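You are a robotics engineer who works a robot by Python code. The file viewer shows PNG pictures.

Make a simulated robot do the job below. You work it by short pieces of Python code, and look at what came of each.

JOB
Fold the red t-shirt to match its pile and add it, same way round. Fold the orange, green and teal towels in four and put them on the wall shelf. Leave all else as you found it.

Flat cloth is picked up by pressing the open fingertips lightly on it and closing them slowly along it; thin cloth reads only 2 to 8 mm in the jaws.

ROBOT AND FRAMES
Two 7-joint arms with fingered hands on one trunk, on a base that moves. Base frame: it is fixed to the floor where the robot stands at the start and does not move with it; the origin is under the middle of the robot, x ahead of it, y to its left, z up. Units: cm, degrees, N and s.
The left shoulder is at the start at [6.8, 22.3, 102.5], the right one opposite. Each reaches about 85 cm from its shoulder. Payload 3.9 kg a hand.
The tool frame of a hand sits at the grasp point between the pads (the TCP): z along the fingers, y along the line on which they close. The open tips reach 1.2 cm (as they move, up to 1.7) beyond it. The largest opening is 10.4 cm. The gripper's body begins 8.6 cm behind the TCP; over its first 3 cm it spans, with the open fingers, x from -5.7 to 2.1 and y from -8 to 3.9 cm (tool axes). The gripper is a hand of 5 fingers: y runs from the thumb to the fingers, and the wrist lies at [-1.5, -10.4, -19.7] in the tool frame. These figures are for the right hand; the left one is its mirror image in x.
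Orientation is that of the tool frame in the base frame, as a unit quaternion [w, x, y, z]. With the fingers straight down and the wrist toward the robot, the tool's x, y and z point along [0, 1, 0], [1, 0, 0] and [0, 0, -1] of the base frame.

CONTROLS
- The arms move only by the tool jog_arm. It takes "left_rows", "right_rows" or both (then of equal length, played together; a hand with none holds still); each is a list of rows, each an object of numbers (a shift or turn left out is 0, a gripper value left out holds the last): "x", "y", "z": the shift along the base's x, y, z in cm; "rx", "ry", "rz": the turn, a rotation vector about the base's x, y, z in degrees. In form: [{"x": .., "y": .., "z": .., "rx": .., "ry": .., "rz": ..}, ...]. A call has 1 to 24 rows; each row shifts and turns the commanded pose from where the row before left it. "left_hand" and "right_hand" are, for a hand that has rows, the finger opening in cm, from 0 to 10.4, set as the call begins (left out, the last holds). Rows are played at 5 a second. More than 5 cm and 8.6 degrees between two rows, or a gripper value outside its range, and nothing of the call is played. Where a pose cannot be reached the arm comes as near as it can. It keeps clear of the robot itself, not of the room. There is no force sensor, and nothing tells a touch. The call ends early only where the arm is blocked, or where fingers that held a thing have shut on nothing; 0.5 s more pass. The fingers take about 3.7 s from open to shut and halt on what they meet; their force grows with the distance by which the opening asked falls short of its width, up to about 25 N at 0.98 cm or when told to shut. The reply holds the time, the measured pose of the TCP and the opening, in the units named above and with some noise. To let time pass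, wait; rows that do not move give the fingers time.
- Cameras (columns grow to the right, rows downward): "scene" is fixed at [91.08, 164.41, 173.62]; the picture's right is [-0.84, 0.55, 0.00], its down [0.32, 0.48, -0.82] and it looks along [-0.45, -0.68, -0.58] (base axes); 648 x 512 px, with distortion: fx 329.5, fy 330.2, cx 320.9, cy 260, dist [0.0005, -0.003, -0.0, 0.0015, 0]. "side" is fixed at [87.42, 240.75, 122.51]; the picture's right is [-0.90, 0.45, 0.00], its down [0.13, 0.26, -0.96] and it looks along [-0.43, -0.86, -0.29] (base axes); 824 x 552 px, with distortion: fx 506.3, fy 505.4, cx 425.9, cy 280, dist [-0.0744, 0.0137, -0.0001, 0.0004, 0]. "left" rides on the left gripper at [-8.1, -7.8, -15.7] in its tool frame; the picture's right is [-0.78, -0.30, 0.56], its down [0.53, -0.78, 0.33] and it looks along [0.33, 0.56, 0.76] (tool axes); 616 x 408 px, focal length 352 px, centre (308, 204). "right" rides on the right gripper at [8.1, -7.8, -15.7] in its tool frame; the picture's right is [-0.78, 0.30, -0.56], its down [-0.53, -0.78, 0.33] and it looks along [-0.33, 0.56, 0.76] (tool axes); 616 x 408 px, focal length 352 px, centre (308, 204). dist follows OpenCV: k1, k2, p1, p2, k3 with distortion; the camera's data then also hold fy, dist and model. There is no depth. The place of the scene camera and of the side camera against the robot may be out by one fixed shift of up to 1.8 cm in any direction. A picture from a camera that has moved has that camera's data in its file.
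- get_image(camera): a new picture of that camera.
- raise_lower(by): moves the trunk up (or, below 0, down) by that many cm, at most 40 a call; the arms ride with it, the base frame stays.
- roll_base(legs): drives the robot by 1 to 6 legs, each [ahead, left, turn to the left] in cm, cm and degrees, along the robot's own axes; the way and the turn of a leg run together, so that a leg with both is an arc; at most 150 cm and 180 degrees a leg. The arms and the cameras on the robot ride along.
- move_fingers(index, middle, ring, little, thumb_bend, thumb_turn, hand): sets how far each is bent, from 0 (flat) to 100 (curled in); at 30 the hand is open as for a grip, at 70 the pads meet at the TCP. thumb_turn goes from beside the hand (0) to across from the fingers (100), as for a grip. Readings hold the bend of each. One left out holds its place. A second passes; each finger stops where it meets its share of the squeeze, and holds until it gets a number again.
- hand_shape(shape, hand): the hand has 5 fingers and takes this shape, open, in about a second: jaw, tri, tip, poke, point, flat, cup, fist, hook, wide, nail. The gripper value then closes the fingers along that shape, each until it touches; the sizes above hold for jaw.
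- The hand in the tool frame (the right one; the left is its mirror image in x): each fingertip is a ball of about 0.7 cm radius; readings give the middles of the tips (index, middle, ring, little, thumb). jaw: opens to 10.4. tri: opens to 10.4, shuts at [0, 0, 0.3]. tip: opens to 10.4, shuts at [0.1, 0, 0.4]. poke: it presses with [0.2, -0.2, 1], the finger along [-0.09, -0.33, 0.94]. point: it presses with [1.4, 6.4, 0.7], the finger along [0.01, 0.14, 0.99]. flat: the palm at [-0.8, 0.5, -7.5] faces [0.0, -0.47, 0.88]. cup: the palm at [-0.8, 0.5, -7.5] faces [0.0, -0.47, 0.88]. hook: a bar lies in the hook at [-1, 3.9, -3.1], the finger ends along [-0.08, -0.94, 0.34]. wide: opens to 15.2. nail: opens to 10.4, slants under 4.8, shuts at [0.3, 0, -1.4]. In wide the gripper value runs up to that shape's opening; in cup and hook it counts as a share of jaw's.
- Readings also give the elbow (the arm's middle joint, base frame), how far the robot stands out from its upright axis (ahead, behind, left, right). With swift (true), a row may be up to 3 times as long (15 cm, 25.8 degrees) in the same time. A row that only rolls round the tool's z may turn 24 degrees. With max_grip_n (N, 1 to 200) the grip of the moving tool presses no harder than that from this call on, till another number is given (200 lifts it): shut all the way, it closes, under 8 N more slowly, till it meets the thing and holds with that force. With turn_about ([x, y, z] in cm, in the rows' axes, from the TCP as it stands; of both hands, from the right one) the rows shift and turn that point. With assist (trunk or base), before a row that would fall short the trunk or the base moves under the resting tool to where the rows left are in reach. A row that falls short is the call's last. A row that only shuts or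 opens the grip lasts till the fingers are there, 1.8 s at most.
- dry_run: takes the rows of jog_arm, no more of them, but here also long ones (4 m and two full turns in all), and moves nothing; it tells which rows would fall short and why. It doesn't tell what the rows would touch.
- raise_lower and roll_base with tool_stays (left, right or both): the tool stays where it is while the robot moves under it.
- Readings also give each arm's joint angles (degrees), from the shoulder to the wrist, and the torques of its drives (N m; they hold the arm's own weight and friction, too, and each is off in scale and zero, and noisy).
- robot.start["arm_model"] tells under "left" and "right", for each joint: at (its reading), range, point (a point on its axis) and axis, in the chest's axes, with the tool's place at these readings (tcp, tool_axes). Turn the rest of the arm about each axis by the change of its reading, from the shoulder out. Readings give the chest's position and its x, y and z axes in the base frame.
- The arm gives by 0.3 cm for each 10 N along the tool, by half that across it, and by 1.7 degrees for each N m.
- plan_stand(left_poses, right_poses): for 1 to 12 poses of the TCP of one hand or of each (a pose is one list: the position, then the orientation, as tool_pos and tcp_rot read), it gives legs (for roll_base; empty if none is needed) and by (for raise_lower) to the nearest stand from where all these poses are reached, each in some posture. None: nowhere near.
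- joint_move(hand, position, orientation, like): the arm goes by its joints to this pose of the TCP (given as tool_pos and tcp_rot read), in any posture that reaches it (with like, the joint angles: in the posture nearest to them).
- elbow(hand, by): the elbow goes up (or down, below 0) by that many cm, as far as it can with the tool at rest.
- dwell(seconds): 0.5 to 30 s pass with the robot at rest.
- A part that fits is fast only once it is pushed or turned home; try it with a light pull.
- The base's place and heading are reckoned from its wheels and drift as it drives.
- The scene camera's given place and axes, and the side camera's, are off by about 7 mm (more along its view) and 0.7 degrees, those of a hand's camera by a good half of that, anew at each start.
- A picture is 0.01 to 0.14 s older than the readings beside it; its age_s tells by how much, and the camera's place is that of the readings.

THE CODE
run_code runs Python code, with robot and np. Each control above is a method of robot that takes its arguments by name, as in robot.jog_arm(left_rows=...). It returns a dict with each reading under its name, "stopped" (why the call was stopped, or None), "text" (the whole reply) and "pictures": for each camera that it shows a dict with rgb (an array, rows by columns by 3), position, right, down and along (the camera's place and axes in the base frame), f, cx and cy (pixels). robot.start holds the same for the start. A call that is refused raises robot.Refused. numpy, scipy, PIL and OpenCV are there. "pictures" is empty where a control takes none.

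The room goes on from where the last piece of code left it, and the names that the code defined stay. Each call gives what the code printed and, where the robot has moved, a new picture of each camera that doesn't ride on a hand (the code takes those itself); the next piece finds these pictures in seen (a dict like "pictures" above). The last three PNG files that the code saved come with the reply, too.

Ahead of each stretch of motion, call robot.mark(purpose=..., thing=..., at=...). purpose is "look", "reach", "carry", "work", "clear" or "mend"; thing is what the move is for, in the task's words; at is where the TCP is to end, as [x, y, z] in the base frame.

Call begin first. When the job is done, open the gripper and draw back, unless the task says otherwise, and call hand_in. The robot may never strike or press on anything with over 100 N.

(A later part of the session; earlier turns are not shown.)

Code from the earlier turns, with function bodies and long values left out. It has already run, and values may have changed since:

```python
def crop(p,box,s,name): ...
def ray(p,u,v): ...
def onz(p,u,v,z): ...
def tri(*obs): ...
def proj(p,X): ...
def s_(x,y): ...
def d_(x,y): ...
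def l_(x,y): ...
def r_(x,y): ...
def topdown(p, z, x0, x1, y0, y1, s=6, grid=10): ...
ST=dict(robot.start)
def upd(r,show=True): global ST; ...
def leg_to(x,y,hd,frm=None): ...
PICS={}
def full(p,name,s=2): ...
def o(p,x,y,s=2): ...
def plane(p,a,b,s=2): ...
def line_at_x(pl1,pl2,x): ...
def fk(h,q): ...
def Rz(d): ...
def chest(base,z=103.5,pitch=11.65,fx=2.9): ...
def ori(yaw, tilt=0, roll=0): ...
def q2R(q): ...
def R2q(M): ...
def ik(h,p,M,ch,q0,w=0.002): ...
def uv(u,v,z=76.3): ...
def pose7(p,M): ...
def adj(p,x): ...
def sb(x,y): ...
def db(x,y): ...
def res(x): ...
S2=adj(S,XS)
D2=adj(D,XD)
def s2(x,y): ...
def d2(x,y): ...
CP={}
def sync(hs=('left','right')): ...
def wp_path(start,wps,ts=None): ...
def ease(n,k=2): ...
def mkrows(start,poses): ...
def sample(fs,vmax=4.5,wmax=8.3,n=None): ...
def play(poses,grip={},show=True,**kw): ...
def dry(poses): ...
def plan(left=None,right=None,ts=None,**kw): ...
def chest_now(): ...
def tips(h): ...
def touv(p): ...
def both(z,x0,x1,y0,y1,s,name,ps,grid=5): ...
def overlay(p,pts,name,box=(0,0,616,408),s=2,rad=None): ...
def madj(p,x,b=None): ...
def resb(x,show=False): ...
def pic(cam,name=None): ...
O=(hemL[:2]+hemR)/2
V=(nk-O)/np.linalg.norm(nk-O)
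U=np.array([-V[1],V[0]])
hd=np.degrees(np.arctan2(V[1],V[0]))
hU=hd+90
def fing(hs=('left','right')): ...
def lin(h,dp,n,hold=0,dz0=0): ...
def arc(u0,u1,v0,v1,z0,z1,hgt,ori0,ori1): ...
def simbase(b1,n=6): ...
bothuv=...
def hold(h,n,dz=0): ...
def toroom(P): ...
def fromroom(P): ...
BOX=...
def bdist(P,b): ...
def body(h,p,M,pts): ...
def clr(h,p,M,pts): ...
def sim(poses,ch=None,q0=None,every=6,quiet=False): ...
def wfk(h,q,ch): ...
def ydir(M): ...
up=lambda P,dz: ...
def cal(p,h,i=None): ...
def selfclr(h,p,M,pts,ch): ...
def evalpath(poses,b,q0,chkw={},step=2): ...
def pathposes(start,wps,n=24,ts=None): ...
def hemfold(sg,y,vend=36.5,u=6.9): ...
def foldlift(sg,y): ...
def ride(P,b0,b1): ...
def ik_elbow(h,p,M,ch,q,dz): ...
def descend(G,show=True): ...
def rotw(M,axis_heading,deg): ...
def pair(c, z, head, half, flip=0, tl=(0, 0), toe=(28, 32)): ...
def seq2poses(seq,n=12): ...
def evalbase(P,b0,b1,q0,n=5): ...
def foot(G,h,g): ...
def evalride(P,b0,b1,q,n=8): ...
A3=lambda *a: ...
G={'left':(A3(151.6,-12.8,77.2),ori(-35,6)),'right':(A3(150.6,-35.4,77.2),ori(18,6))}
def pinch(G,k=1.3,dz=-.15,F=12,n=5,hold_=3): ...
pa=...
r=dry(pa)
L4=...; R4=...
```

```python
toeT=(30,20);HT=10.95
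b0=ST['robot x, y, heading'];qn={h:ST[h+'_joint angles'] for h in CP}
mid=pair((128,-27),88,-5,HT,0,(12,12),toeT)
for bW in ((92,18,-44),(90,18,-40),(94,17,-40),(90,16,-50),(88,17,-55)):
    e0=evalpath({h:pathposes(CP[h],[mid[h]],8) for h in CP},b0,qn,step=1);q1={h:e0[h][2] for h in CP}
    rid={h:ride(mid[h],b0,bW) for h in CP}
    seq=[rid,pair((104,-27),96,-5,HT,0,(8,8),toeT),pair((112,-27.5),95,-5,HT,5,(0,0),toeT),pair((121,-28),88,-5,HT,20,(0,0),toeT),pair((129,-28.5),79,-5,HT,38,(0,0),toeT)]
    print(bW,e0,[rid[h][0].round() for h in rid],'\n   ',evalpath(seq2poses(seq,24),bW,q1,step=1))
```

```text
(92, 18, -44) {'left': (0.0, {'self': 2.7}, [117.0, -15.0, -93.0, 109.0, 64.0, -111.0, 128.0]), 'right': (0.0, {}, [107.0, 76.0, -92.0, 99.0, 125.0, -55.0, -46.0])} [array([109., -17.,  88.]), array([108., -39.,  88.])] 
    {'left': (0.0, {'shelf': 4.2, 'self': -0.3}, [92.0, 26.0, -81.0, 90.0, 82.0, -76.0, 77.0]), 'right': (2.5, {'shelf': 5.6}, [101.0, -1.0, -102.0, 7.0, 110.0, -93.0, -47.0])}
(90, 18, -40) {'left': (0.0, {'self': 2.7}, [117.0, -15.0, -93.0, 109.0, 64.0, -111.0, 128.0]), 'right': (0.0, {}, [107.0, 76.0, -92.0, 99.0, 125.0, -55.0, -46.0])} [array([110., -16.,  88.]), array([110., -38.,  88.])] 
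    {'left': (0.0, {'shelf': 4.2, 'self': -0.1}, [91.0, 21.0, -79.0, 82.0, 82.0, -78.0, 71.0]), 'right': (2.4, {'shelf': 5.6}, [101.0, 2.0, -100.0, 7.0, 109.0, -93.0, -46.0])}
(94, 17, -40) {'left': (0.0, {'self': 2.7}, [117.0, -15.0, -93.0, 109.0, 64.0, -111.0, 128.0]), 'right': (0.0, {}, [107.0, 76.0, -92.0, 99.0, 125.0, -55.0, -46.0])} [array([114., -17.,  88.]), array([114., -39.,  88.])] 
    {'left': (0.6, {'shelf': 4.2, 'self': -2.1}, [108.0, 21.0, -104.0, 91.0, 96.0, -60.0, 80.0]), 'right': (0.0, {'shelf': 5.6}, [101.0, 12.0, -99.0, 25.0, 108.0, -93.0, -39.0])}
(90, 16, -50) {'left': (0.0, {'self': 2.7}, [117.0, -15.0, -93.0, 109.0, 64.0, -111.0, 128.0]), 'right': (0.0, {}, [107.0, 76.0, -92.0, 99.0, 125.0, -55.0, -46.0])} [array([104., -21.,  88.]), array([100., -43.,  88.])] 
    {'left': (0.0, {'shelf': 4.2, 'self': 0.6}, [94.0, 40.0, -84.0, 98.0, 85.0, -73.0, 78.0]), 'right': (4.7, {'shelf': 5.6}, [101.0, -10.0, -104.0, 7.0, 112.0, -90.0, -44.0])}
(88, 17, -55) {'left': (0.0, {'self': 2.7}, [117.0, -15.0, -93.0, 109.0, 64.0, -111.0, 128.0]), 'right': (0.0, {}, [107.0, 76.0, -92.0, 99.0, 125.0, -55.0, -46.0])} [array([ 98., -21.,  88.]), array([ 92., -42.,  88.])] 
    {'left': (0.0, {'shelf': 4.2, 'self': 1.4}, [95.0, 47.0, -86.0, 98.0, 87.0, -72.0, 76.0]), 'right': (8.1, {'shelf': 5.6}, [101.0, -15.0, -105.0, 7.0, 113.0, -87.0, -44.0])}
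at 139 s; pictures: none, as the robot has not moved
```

```python
def loc(b,d,l=0):
    a=np.radians(b[2]);return np.array([b[0]+d*np.cos(a)-l*np.sin(a),b[1]+d*np.sin(a)+l*np.cos(a)])
bW=(92,20,-70)
seq1=[{h:CP[h] for h in CP},pair((134,-26),87,-8,HT,0,(18,18),toeT),pair((128,-25),102,-18,HT,0,(24,24),toeT),pair((129,-27),117,-40,HT,0,(30,30),toeT)]
e0=evalpath(seq2poses(seq1,24),b0,qn,step=1);q1={h:e0[h][2] for h in CP};print(e0)
print(evalride(seq1[-1],b0,bW,q1))
rid={h:ride(seq1[-1][h],b0,bW) for h in CP};print([rid[h][0].round() for h in rid])
seq=[rid,pair(loc(bW,62),116,bW[2],HT,0,(30,30),toeT),pair(loc(bW,50),106,bW[2],HT,0,(20,20),toeT),pair(loc(bW,37),96,bW[2],HT,0,(8,8),toeT),pair(loc(bW,43),94,bW[2],HT,5,(0,0),toeT),pair(loc(bW,52),87,bW[2],HT,20,(0,0),toeT),pair(loc(bW,60),79,bW[2],HT,38,(0,0),toeT)]
print(evalpath(seq2poses(seq,40),bW,q1,step=1))
```

```text
{'left': (0.0, {'self': 0.8}, [133.0, 12.0, -69.0, 107.0, 64.0, -87.0, 73.0]), 'right': (0.0, {}, [134.0, 81.0, -71.0, 110.0, 101.0, -69.0, 14.0])}
{'left': {}, 'right': {}}
[array([ 97., -25., 117.]), array([ 77., -34., 117.])]
{'left': (1.1, {'shelf': 3.5, 'self': 5.7}, [95.0, 18.0, -80.0, 48.0, 98.0, -87.0, 5.0]), 'right': (1.5, {'self': 5.8}, [101.0, 19.0, -93.0, 52.0, 103.0, -83.0, 16.0])}
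at 139 s; pictures: none, as the robot has not moved
```

```python
seq1=[pair((134,-27.5),87,-9,HT,0,(18,18),toeT),pair((129,-28),102,-20,HT+.1,0,(24,24),toeT),pair((131,-30),118,-40,HT+.2,0,(32,32),toeT)]
pa=plan(left=[s_['left'] for s_ in seq1],right=[s_['right'] for s_ in seq1],vmax=3)
r=dry(pa);sim(pa,quiet=True)
if 'every row' in r['text']:
    play(pa);fing()
    R4=pic('right');L4=pic('left');full(R4,'a.png');full(L4,'b.png')
```

```text
19 rows: every row is in reach
left fingertips at the last pose, as now bent (base frame): [[137.6, -21.7, 117.7], [139.5, -21.7, 117.8], [140.6, -20.4, 117.9], [141.8, -19.5, 119.0], [137.9, -20.9, 117.2]]
right fingertips at the last pose, as now bent (base frame): [[124.4, -38.0, 117.8], [123.9, -39.7, 117.8], [122.9, -41.2, 118.0], [122.0, -42.3, 119.1], [123.1, -38.3, 117.0]]
left maxerr 0.0 clear {'shelf': (5.0, 11)}
right maxerr 0.0 clear {}
t 143.9 stopped None base [111.8, 19.5, -44.4] trunk [-15.4, 23.7]
  left [138.09, -21.49, 117.99] [0.272, 0.947, 0.167, 0.047] gap 0.0 elbow [154.7, 17.3, 122.2] q [137.6, 14.3, -77.1, 102.1, 64.7, -76.3, 72.2]
  right [123.84, -38.55, 118.01] [0.225, 0.786, 0.554, 0.156] gap 0.0 elbow [83.9, -28.4, 108.5] q [135.9, 76.8, -76.7, 103.5, 101.0, -64.6, 9.5]
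left cmd [138.17 -21.46 118.  ] meas [138.09, -21.49, 117.99] gap 0.0 [[-0.45, 0.0, 0.33], [1.15, 0.31, 0.46], [2.72, -0.11, 0.06], [4.24, 0.1, -1.25], [-0.09, -0.92, 0.41]] [71.0, 70.0, 72.0, 72.0, 70.0, 100.0] [12.58, 0.47, 4.69, -2.86, -1.35, 0.14, 0.3]
right cmd [123.83 -38.54 118.  ] meas [123.84, -38.55, 118.01] gap 0.0 [[0.64, 0.15, 0.41], [-1.04, 0.36, 0.52], [-2.84, -0.03, 0.03], [-4.19, 0.1, -1.19], [-0.2, -1.06, 0.27]] [70.0, 70.0, 72.0, 72.0, 69.0, 100.0] [7.06, -5.55, 6.27, -1.99, -0.25, 1.11, -0.07]
at 144 s; pictures: scene, side, a.png, b.png
```

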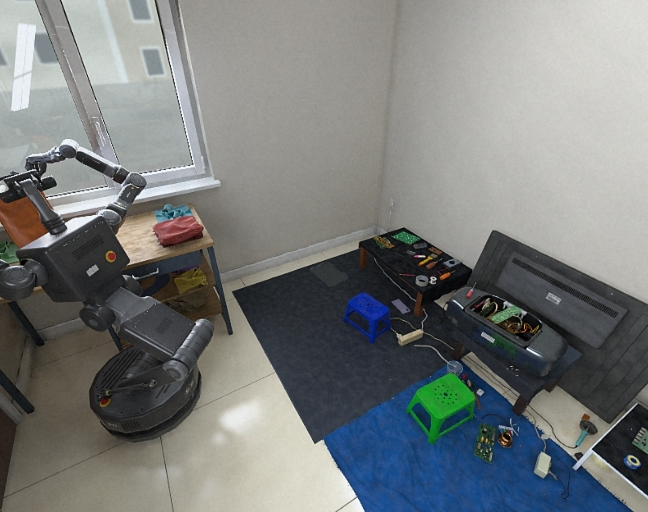

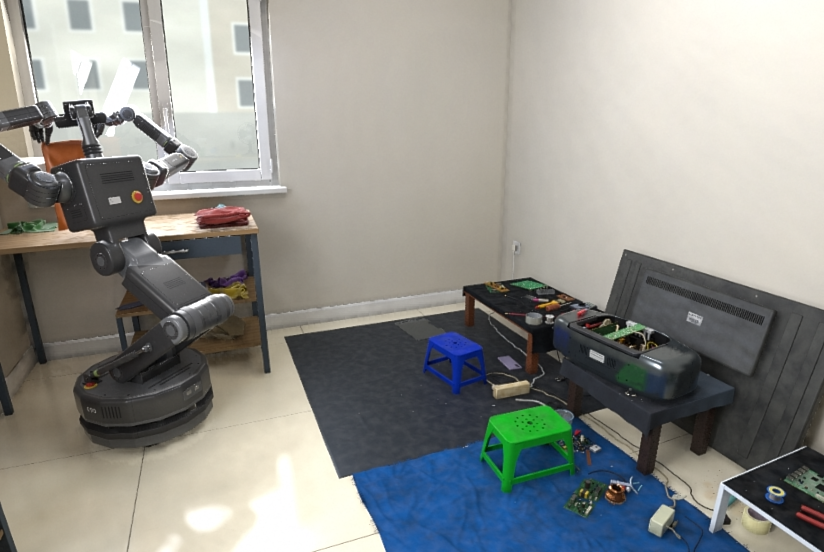

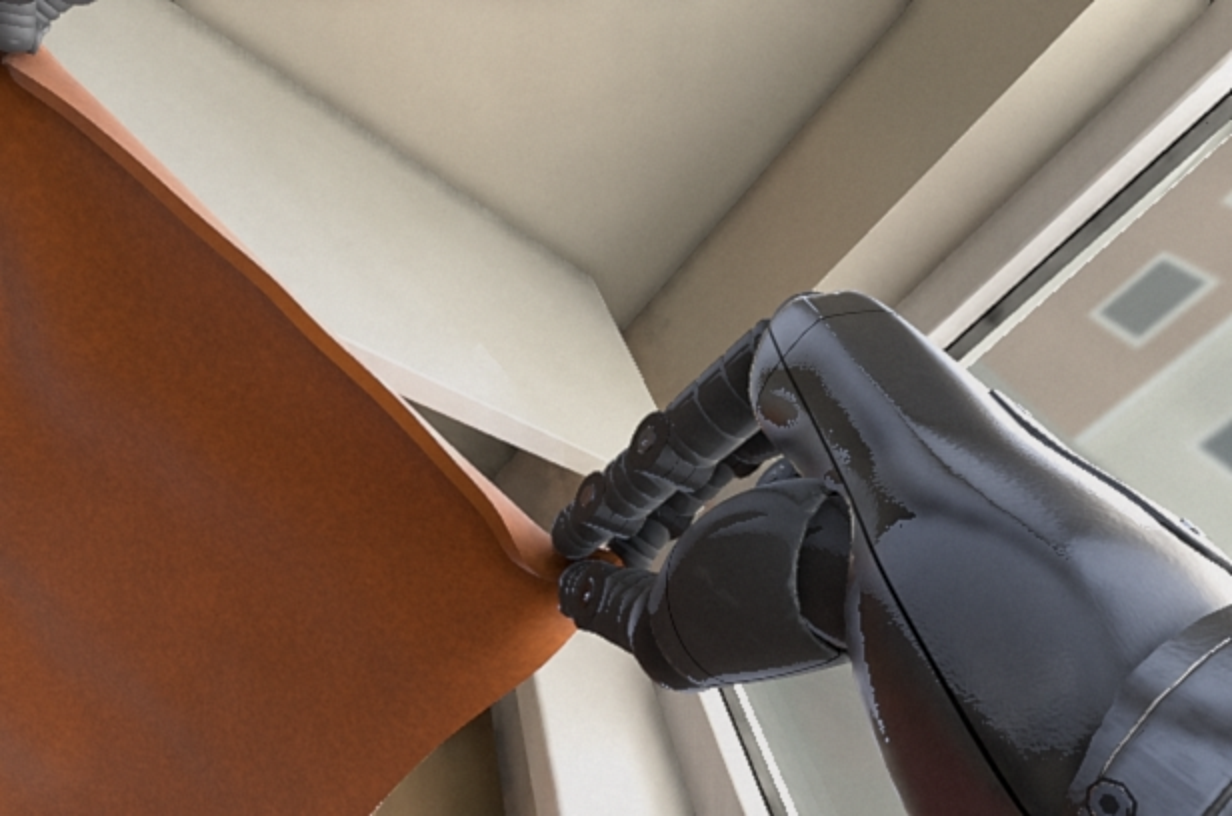

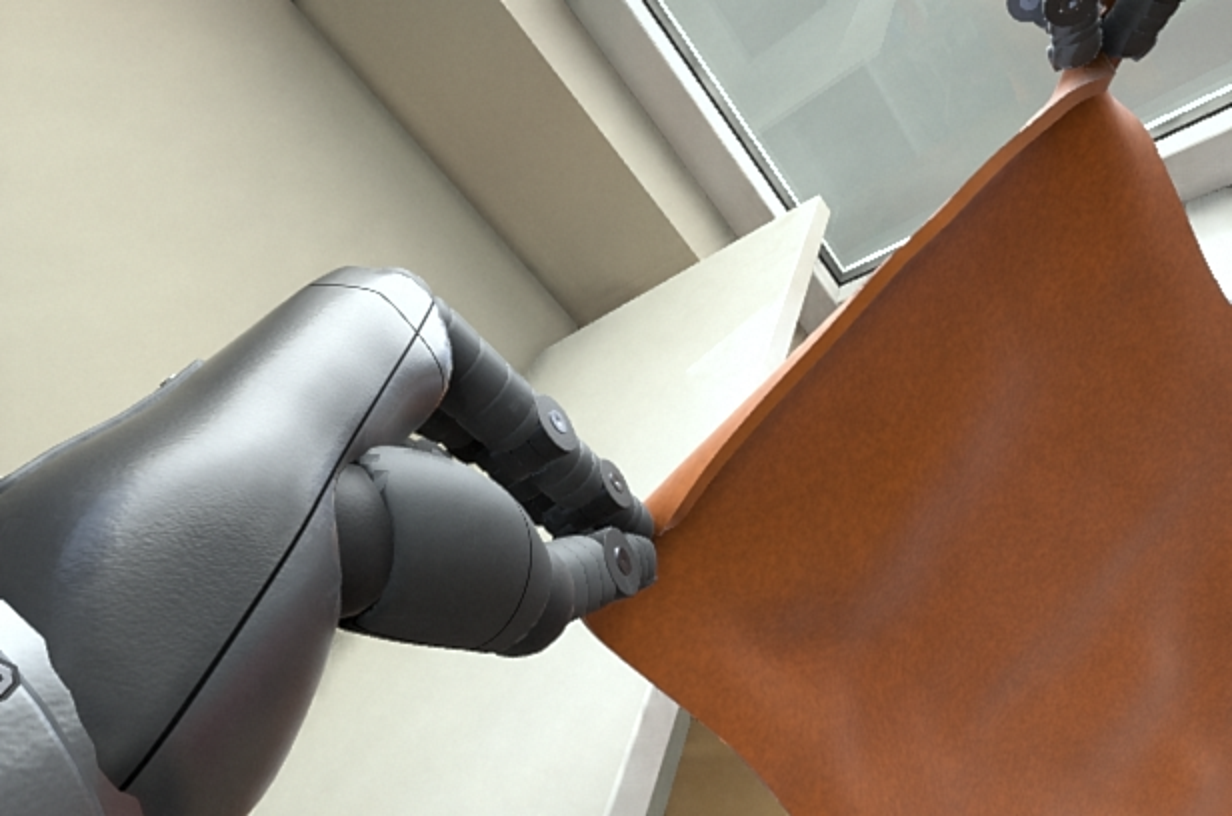

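```python
PICS['Ls']=L4;PICS['Rs']=R4
Dn=pic('side');Sn=pic('scene')
overlay(Dn,[CP['left'][0],CP['left'][0]-A3(0,0,42),CP['right'][0]],'a.png',(20,110,120,250),8)
overlay(Sn,[CP['left'][0],CP['left'][0]-A3(0,0,42),CP['right'][0]],'b.png',(0,160,80,280),9)
print('back far corner',tri(o(L4,540,352),o(R4,593,275)))
print('front far top',tri(o(L4,819,195),(S2,33/8-.5,160+200/8-.5)),tri(o(L4,819,195),(D2,488/8-.5,120+288/8-.5)))
for z in (108,108.6,109.2):
    print(z,'L front',onz(*o(L4,819,195),z).round(1),onz(*o(L4,785,350),z).round(1),onz(*o(L4,650,685),z).round(1),onz(*o(L4,605,812),z).round(1),'R front',onz(*o(R4,340,340),z).round(1),onz(*o(R4,605,455),z).round(1),'back',onz(*o(R4,593,275),z).round(1),onz(*o(L4,540,352),z).round(1))
```

```text
back far corner (array([173.9, -63.9, 110. ]), [0.12, 0.12])
front far top (array([142.4, -67.3, 107.8]), [0.34, 0.34]) (array([141.8, -65.5, 108.6]), [0.22, 0.22])
108 L front [142.6 -67.5 108. ] [142.5 -45.3 108. ] [145.6 -23.8 108. ] [146.  -18.8 108. ] R front [145.2 -36.8 108. ] [145.  -55.8 108. ] back [181.4 -68.5 108. ] [179.3 -69.8 108. ]
108.6 L front [142.  -65.7 108.6] [141.9 -44.2 108.6] [145.  -23.3 108.6] [145.4 -18.5 108.6] R front [144.2 -36.4 108.6] [144.  -54.9 108.6] back [179.3 -67.2 108.6] [177.6 -67.9 108.6]
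109.2 L front [141.5 -63.8 109.2] [141.4 -43.1 109.2] [144.3 -22.9 109.2] [144.7 -18.2 109.2] R front [143.2 -36.1 109.2] [143.  -54.  109.2] back [177.2 -65.9 109.2] [175.8 -66.  109.2]
at 147 s; pictures: a.png, b.png
```

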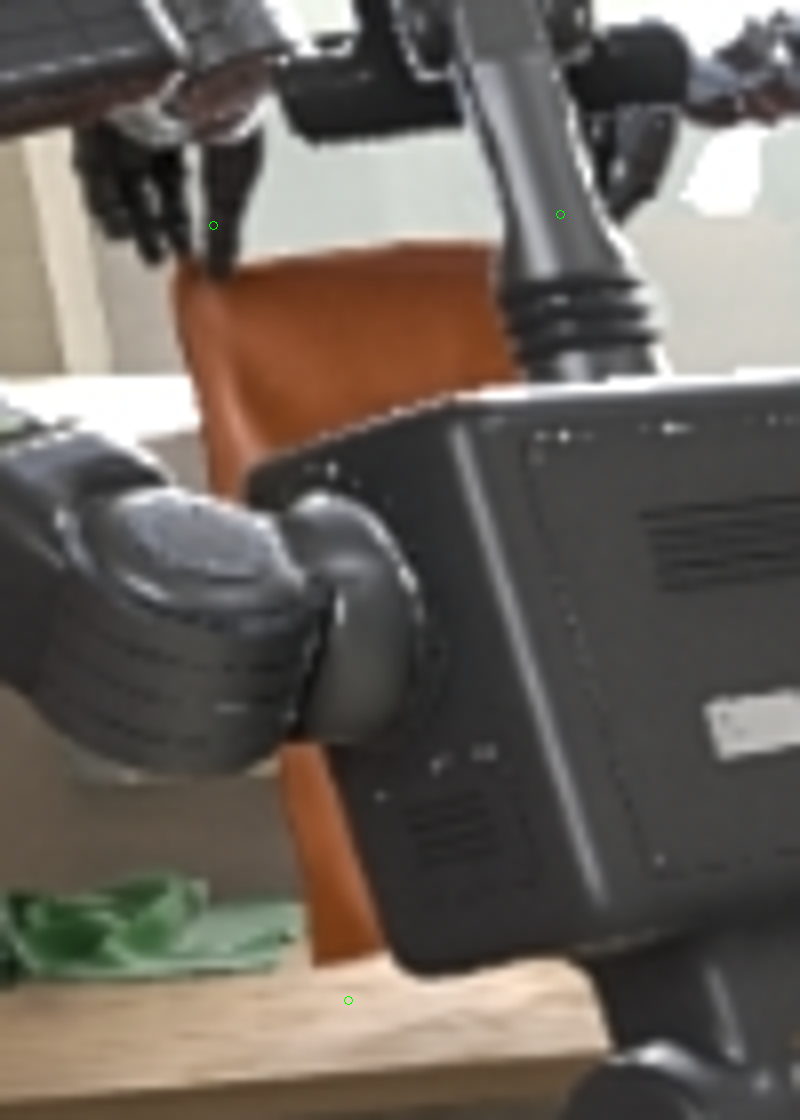

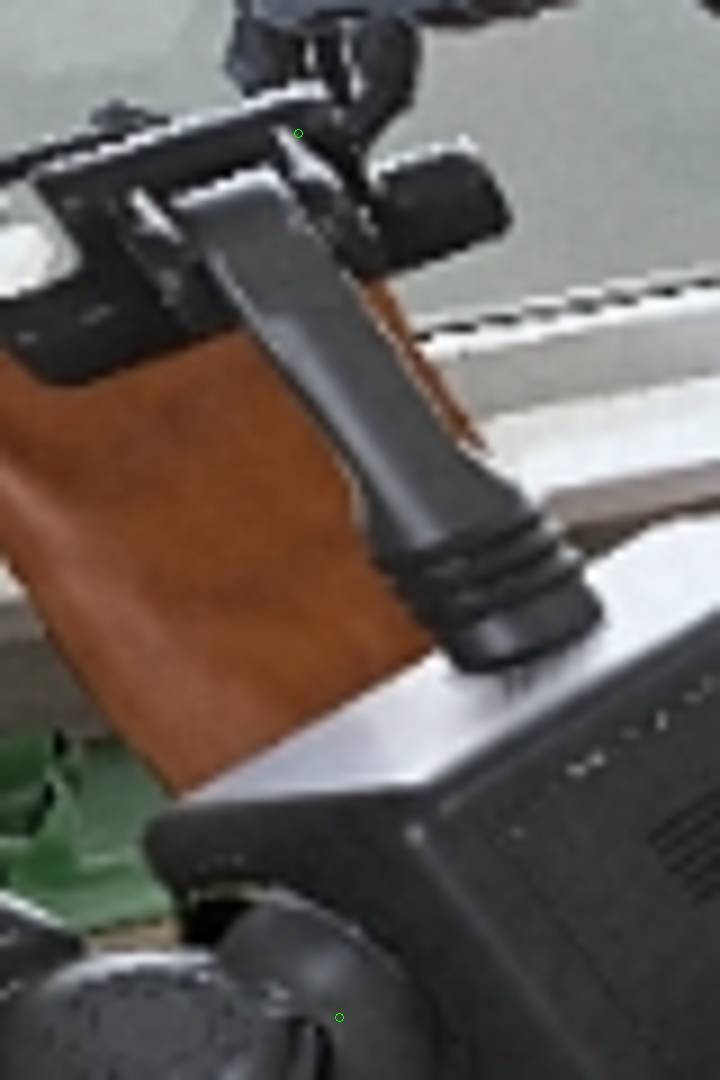

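```python
BOX['shelf']=((87.5,-57,107),(125,-3,110))
bW=(92,19.5,-70)
qn={h:ST[h+'_joint angles'] for h in CP}
qb,em,sc=evalbase(CP,ST['robot x, y, heading'],bW,qn);print(qb,em,sc,{h:clr(h,*wfk(h,qb[h],chest(bW))) for h in qb})
if em<.3:
    upd(robot.roll_base(legs=[leg_to(*bW)],tool_stays='both'));sync()
    H=bW[2]
    seq=[pair(loc(bW,60,3),117,H+6,HT+.2,0,(32,32),toeT),pair(loc(bW,56),111.5,H,HT+.2,0,(28,28),toeT),pair(loc(bW,47),104,H,HT+.2,0,(18,18),toeT),pair(loc(bW,36),96,H,HT+.2,0,(6,6),toeT)]
    pa=plan(left=[s_['left'] for s_ in seq],right=[s_['right'] for s_ in seq],vmax=3)
    r=dry(pa);sim(pa,quiet=True)
```

```text
{'left': array([135.60935458,  63.58357354, -78.18145746, 109.3573032 ,
        68.77214372, -76.61734209,  46.65193306]), 'right': array([125.52330658,  10.82128035, -78.86129877,  58.98837845,
        98.95297549, -45.92896837,   4.42342765])} 0.0 19.1 {'left': {'shelf': 11.490994153777706, 'sill': 49.51827343406691, 'wall': 45.194266631956644, 'wall2': 24.27538477298431, 'table': 31.584878236559533, 'pile': 41.52832407176765}, 'right': {'shelf': 20.218268607630762, 'sill': 36.13100146261527, 'wall': 23.88561630548827, 'wall2': 48.414676181496105, 'table': 22.142957858971062, 'pile': 17.877185049350427}}
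t 151.5 stopped None base [91.8, 19.85, -70.0] trunk [-15.5, 23.6]
  left [138.37, -21.2, 117.93] [0.273, 0.946, 0.169, 0.046] gap 0.0 elbow [146.5, 18.3, 111.8] q [133.3, 63.9, -76.0, 109.7, 67.9, -76.9, 46.5]
  right [124.22, -38.37, 118.03] [0.223, 0.788, 0.552, 0.159] gap 0.0 elbow [79.9, -23.3, 116.2] q [124.7, 9.8, -78.0, 57.6, 98.6, -46.4, 3.7]
24 rows: right hand would fall short: row 23, 24 (row 23: joint 4 at its end (1 is at the shoulder); short by 0.7 cm and 0.0 degrees; the last pose is in reach with the trunk moved by -5.0 cm; with assist the robot looks for a place from which the rows are in reach)
left fingertips at the last pose, as now bent (base frame): [[114.1, -10.6, 95.7], [115.7, -11.3, 95.6], [117.2, -11.0, 96.0], [118.7, -11.3, 97.3], [114.6, -9.8, 95.5]]
right fingertips at the last pose, as now bent (base frame): [[94.3, -18.0, 95.6], [93.1, -19.3, 95.6], [91.5, -20.0, 96.0], [90.4, -21.0, 97.2], [92.8, -17.5, 95.6]]
left maxerr 0.9 clear {}
right maxerr 1.5 clear {}
at 152 s; pictures: scene, side
```

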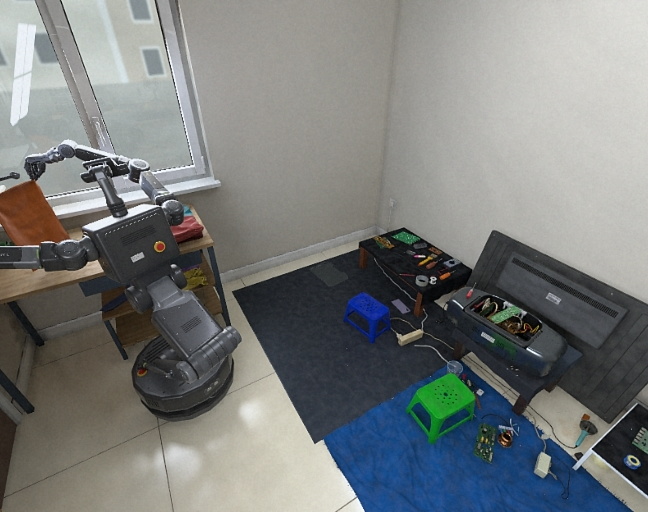

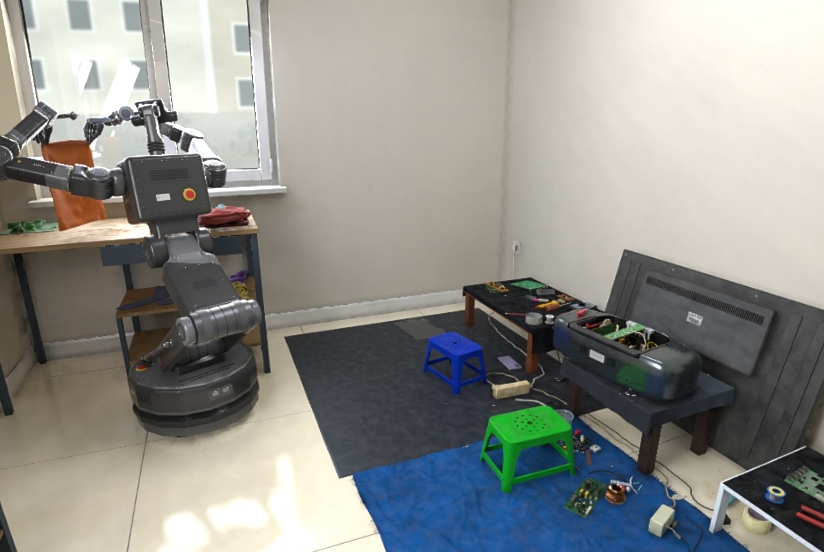

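```python
HT=11.15
seq=[pair(loc(bW,62,3),116.5,H+5,HT,0,(32,32),toeT),pair(loc(bW,56.5),112.5,H,HT,0,(27,27),toeT),pair(loc(bW,47.5),105,H,HT,0,(15,15),toeT),pair(loc(bW,37),96.5,H,HT,0,(0,0),toeT)]
pa=plan(left=[s_['left'] for s_ in seq],right=[s_['right'] for s_ in seq],vmax=3)
r=dry(pa);sim(pa,quiet=True)
def frame(o_,head):
    global O,V,U,hd,hU
    O=np.array(o_[:2],float);hd=head;hU=head+90;V=np.array([np.cos(np.radians(hd)),np.sin(np.radians(hd))]);U=np.array([-V[1],V[0]])
frame(bW,H)
if 'every row' in r['text']:
    play(pa);fing()
    R4=pic('right');L4=pic('left');full(R4,'a.png');full(L4,'b.png');bothuv([L4,R4],76.3,'c.png',box=(-22,22,30,72),s=15)
```

```text
26 rows: every row is in reach
left fingertips at the last pose, as now bent (base frame): [[114.4, -11.5, 96.2], [116.0, -12.2, 96.0], [117.5, -12.0, 96.5], [119.0, -12.4, 97.7], [114.9, -10.7, 96.1]]
right fingertips at the last pose, as now bent (base frame): [[94.6, -18.8, 96.1], [93.4, -20.1, 96.0], [91.8, -20.9, 96.5], [90.9, -22.0, 97.7], [93.1, -18.4, 96.2]]
left maxerr 0.0 clear {}
right maxerr 0.0 clear {}
t 158.8 stopped None base [91.81, 19.85, -70.0] trunk [-15.5, 23.6]
  left [114.95, -11.48, 96.57] [0.004, 0.996, -0.088, 0.001] gap 0.0 elbow [145.2, 11.4, 111.1] q [123.4, 53.1, -79.7, 138.1, 87.9, -78.3, 59.3]
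  right [94.03, -19.02, 96.46] [0.0, 0.94, 0.342, -0.001] gap 0.0 elbow [56.8, -19.4, 115.7] q [136.9, 50.5, -93.2, 139.2, 87.9, -76.1, 72.4]
left cmd [115.13 -11.46  96.5 ] meas [114.95, -11.48, 96.57] gap 0.0 [[-0.45, 0.0, 0.33], [1.11, 0.24, 0.38], [2.72, -0.11, 0.06], [4.24, 0.1, -1.25], [-0.09, -0.92, 0.41]] [71.0, 71.0, 72.0, 72.0, 70.0, 100.0] [10.81, -2.25, 3.88, -2.58, -0.87, -0.58, 0.13]
right cmd [ 94.18 -19.08  96.5 ] meas [94.03, -19.02, 96.46] gap 0.0 [[0.49, 0.14, 0.41], [-1.11, 0.46, 0.49], [-2.84, -0.03, 0.03], [-4.19, 0.1, -1.19], [-0.28, -0.95, 0.27]] [70.0, 70.0, 72.0, 72.0, 70.0, 100.0] [8.25, -1.74, 5.33, -3.66, -0.59, -0.54, -0.17]
at 159 s; pictures: scene, side, a.png, b.png, c.png
```

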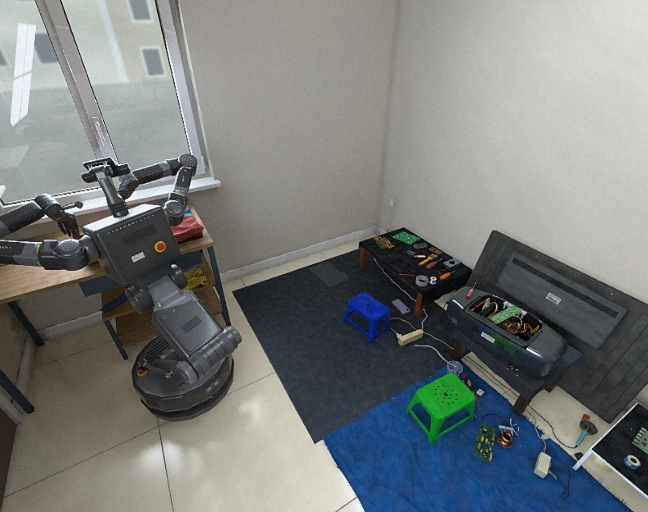

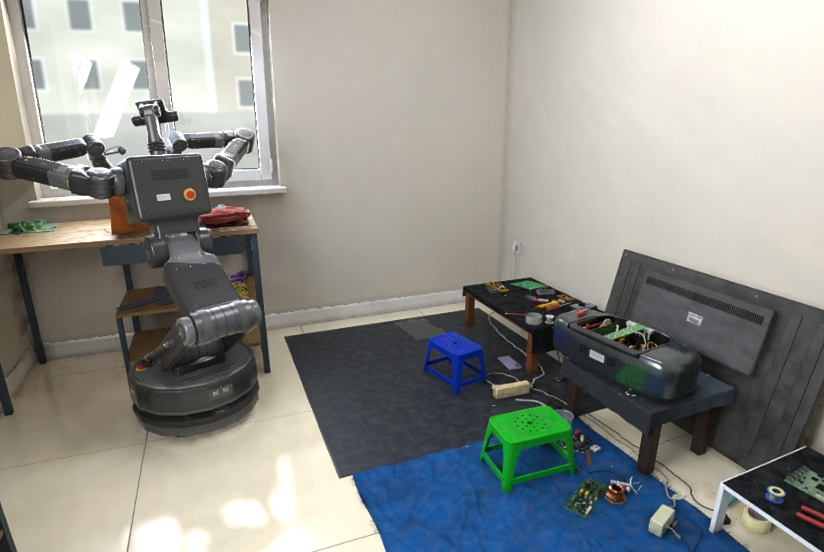

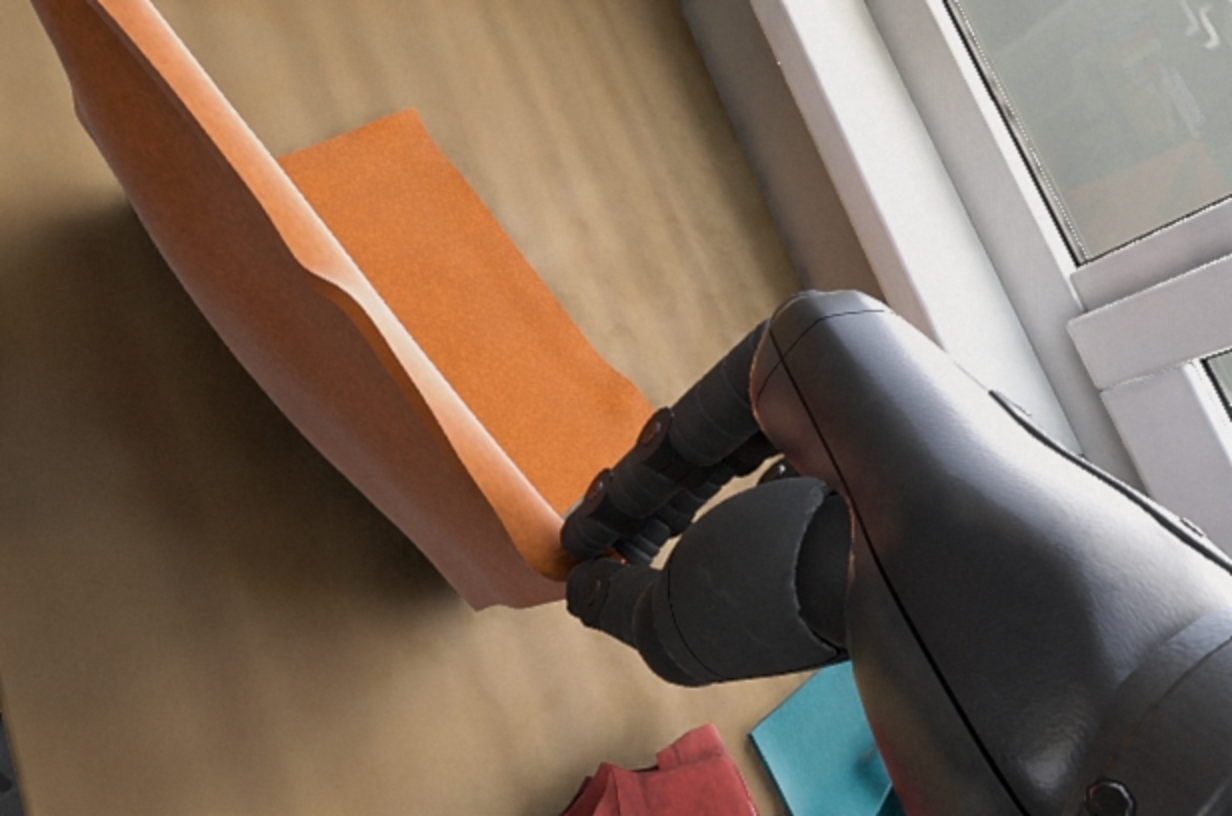

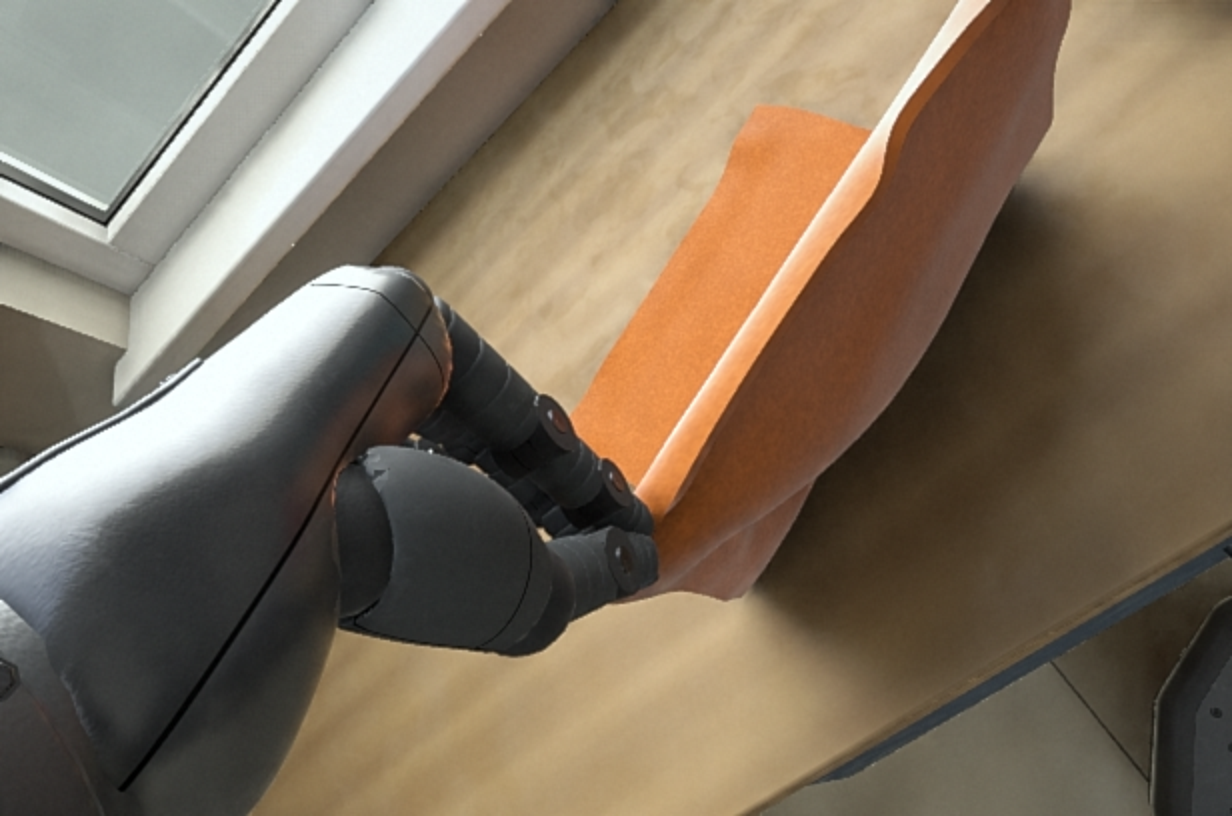

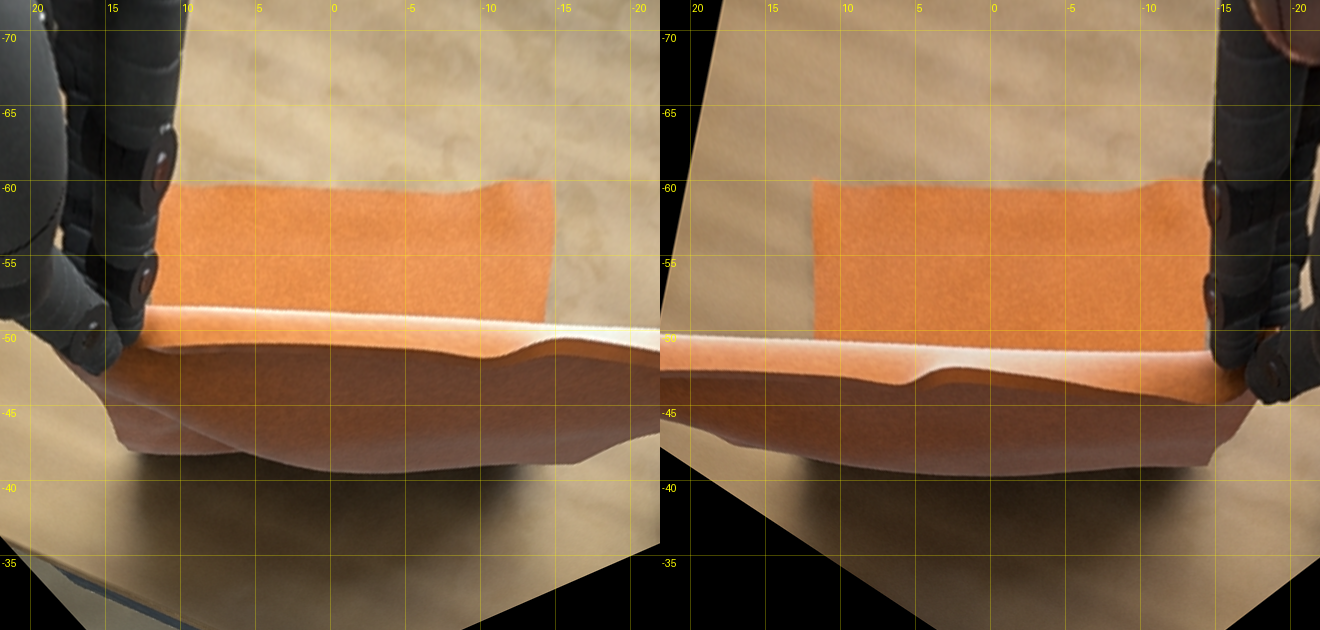

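```python
uc=-1.4
seq=[pair(uv(-.5,42)[:2],94,H,HT,8,(0,0),toeT),pair(uv(-1,50)[:2],86.5,H,HT,24,(0,0),toeT),pair(uv(uc,57.3)[:2],79.0,H,HT,42,(0,0),toeT)]
pa=plan(left=[s_['left'] for s_ in seq],right=[s_['right'] for s_ in seq],vmax=2.6)
r=dry(pa);sim(pa,quiet=True)
```

```text
13 rows: every row is in reach
left fingertips at the last pose, as now bent (base frame): [[120.0, -30.9, 79.0], [121.4, -31.2, 78.2], [123.1, -31.2, 78.2], [124.7, -32.2, 78.5], [120.5, -30.2, 79.3]]
right fingertips at the last pose, as now bent (base frame): [[100.0, -38.3, 78.7], [98.9, -39.3, 78.0], [97.4, -40.3, 78.3], [96.6, -41.9, 78.8], [98.7, -38.1, 79.3]]
left maxerr 0.0 clear {'shelf': (3.4, 8), 'table': (1.4, 12)}
right maxerr 0.0 clear {'table': (1.7, 12)}
at 159 s; pictures: scene, side
```

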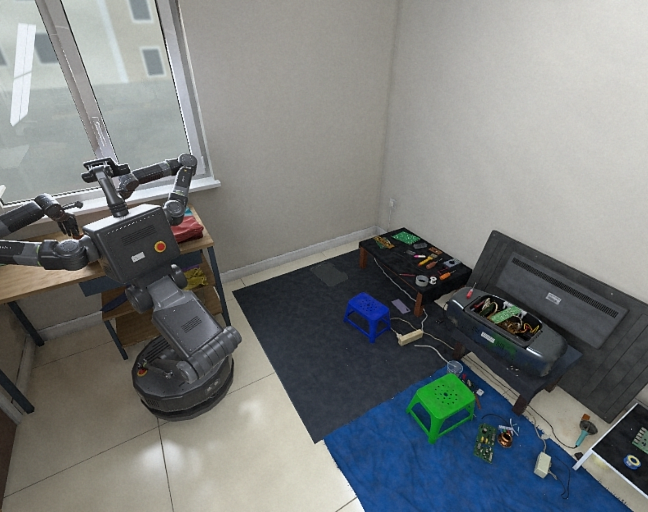

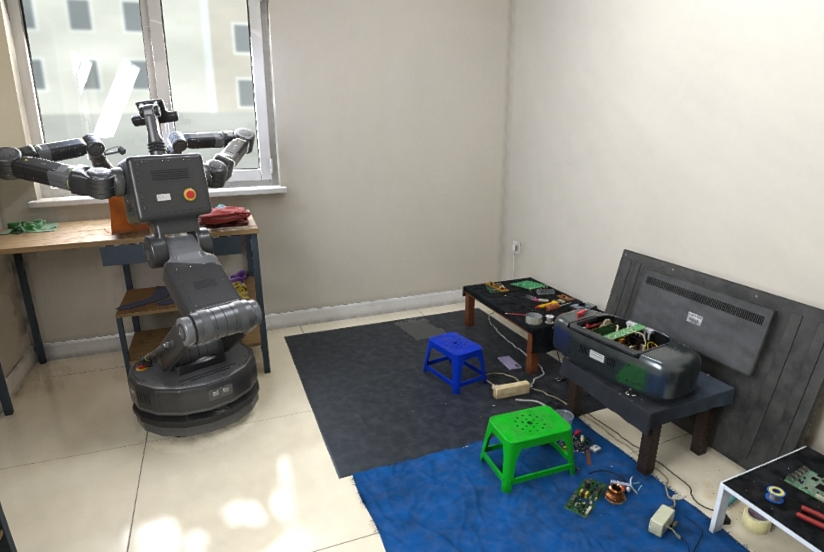

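```python
play(pa);fing()
R4=pic('right');L4=pic('left');full(R4,'a.png');full(L4,'b.png');bothuv([L4,R4],76.6,'c.png',box=(-22,22,30,72),s=15)
```

```text
t 162.3 stopped None base [91.81, 19.85, -70.0] trunk [-15.5, 23.6]
  left [120.52, -31.06, 79.07] [-0.325, 0.929, -0.084, -0.153] gap 0.0 elbow [134.2, -5.3, 101.1] q [98.1, 19.3, -90.1, 53.0, 107.8, -84.7, 8.8]
  right [99.74, -38.6, 78.98] [-0.358, 0.877, 0.32, 0.0] gap 0.0 elbow [73.8, -26.8, 103.8] q [103.6, 22.3, -101.0, 57.5, 110.9, -81.3, 17.2]
left cmd [120.76 -31.01  79.  ] meas [120.52, -31.06, 79.07] gap 0.0 [[-0.45, 0.0, 0.33], [1.11, 0.24, 0.38], [2.72, -0.11, 0.06], [4.24, 0.1, -1.25], [-0.09, -0.92, 0.41]] [71.0, 71.0, 72.0, 72.0, 70.0, 100.0] [18.79, -0.24, 4.0, -0.55, -0.04, -0.16, 0.3]
right cmd [ 99.8  -38.64  79.  ] meas [99.74, -38.6, 78.98] gap 0.0 [[0.49, 0.14, 0.41], [-1.11, 0.46, 0.49], [-2.84, -0.03, 0.03], [-4.19, 0.1, -1.19], [-0.28, -0.95, 0.27]] [70.0, 70.0, 72.0, 72.0, 70.0, 100.0] [17.63, 0.85, 5.57, -1.42, -0.17, -0.16, -0.15]
at 162 s; pictures: scene, side, a.png, b.png, c.png
```

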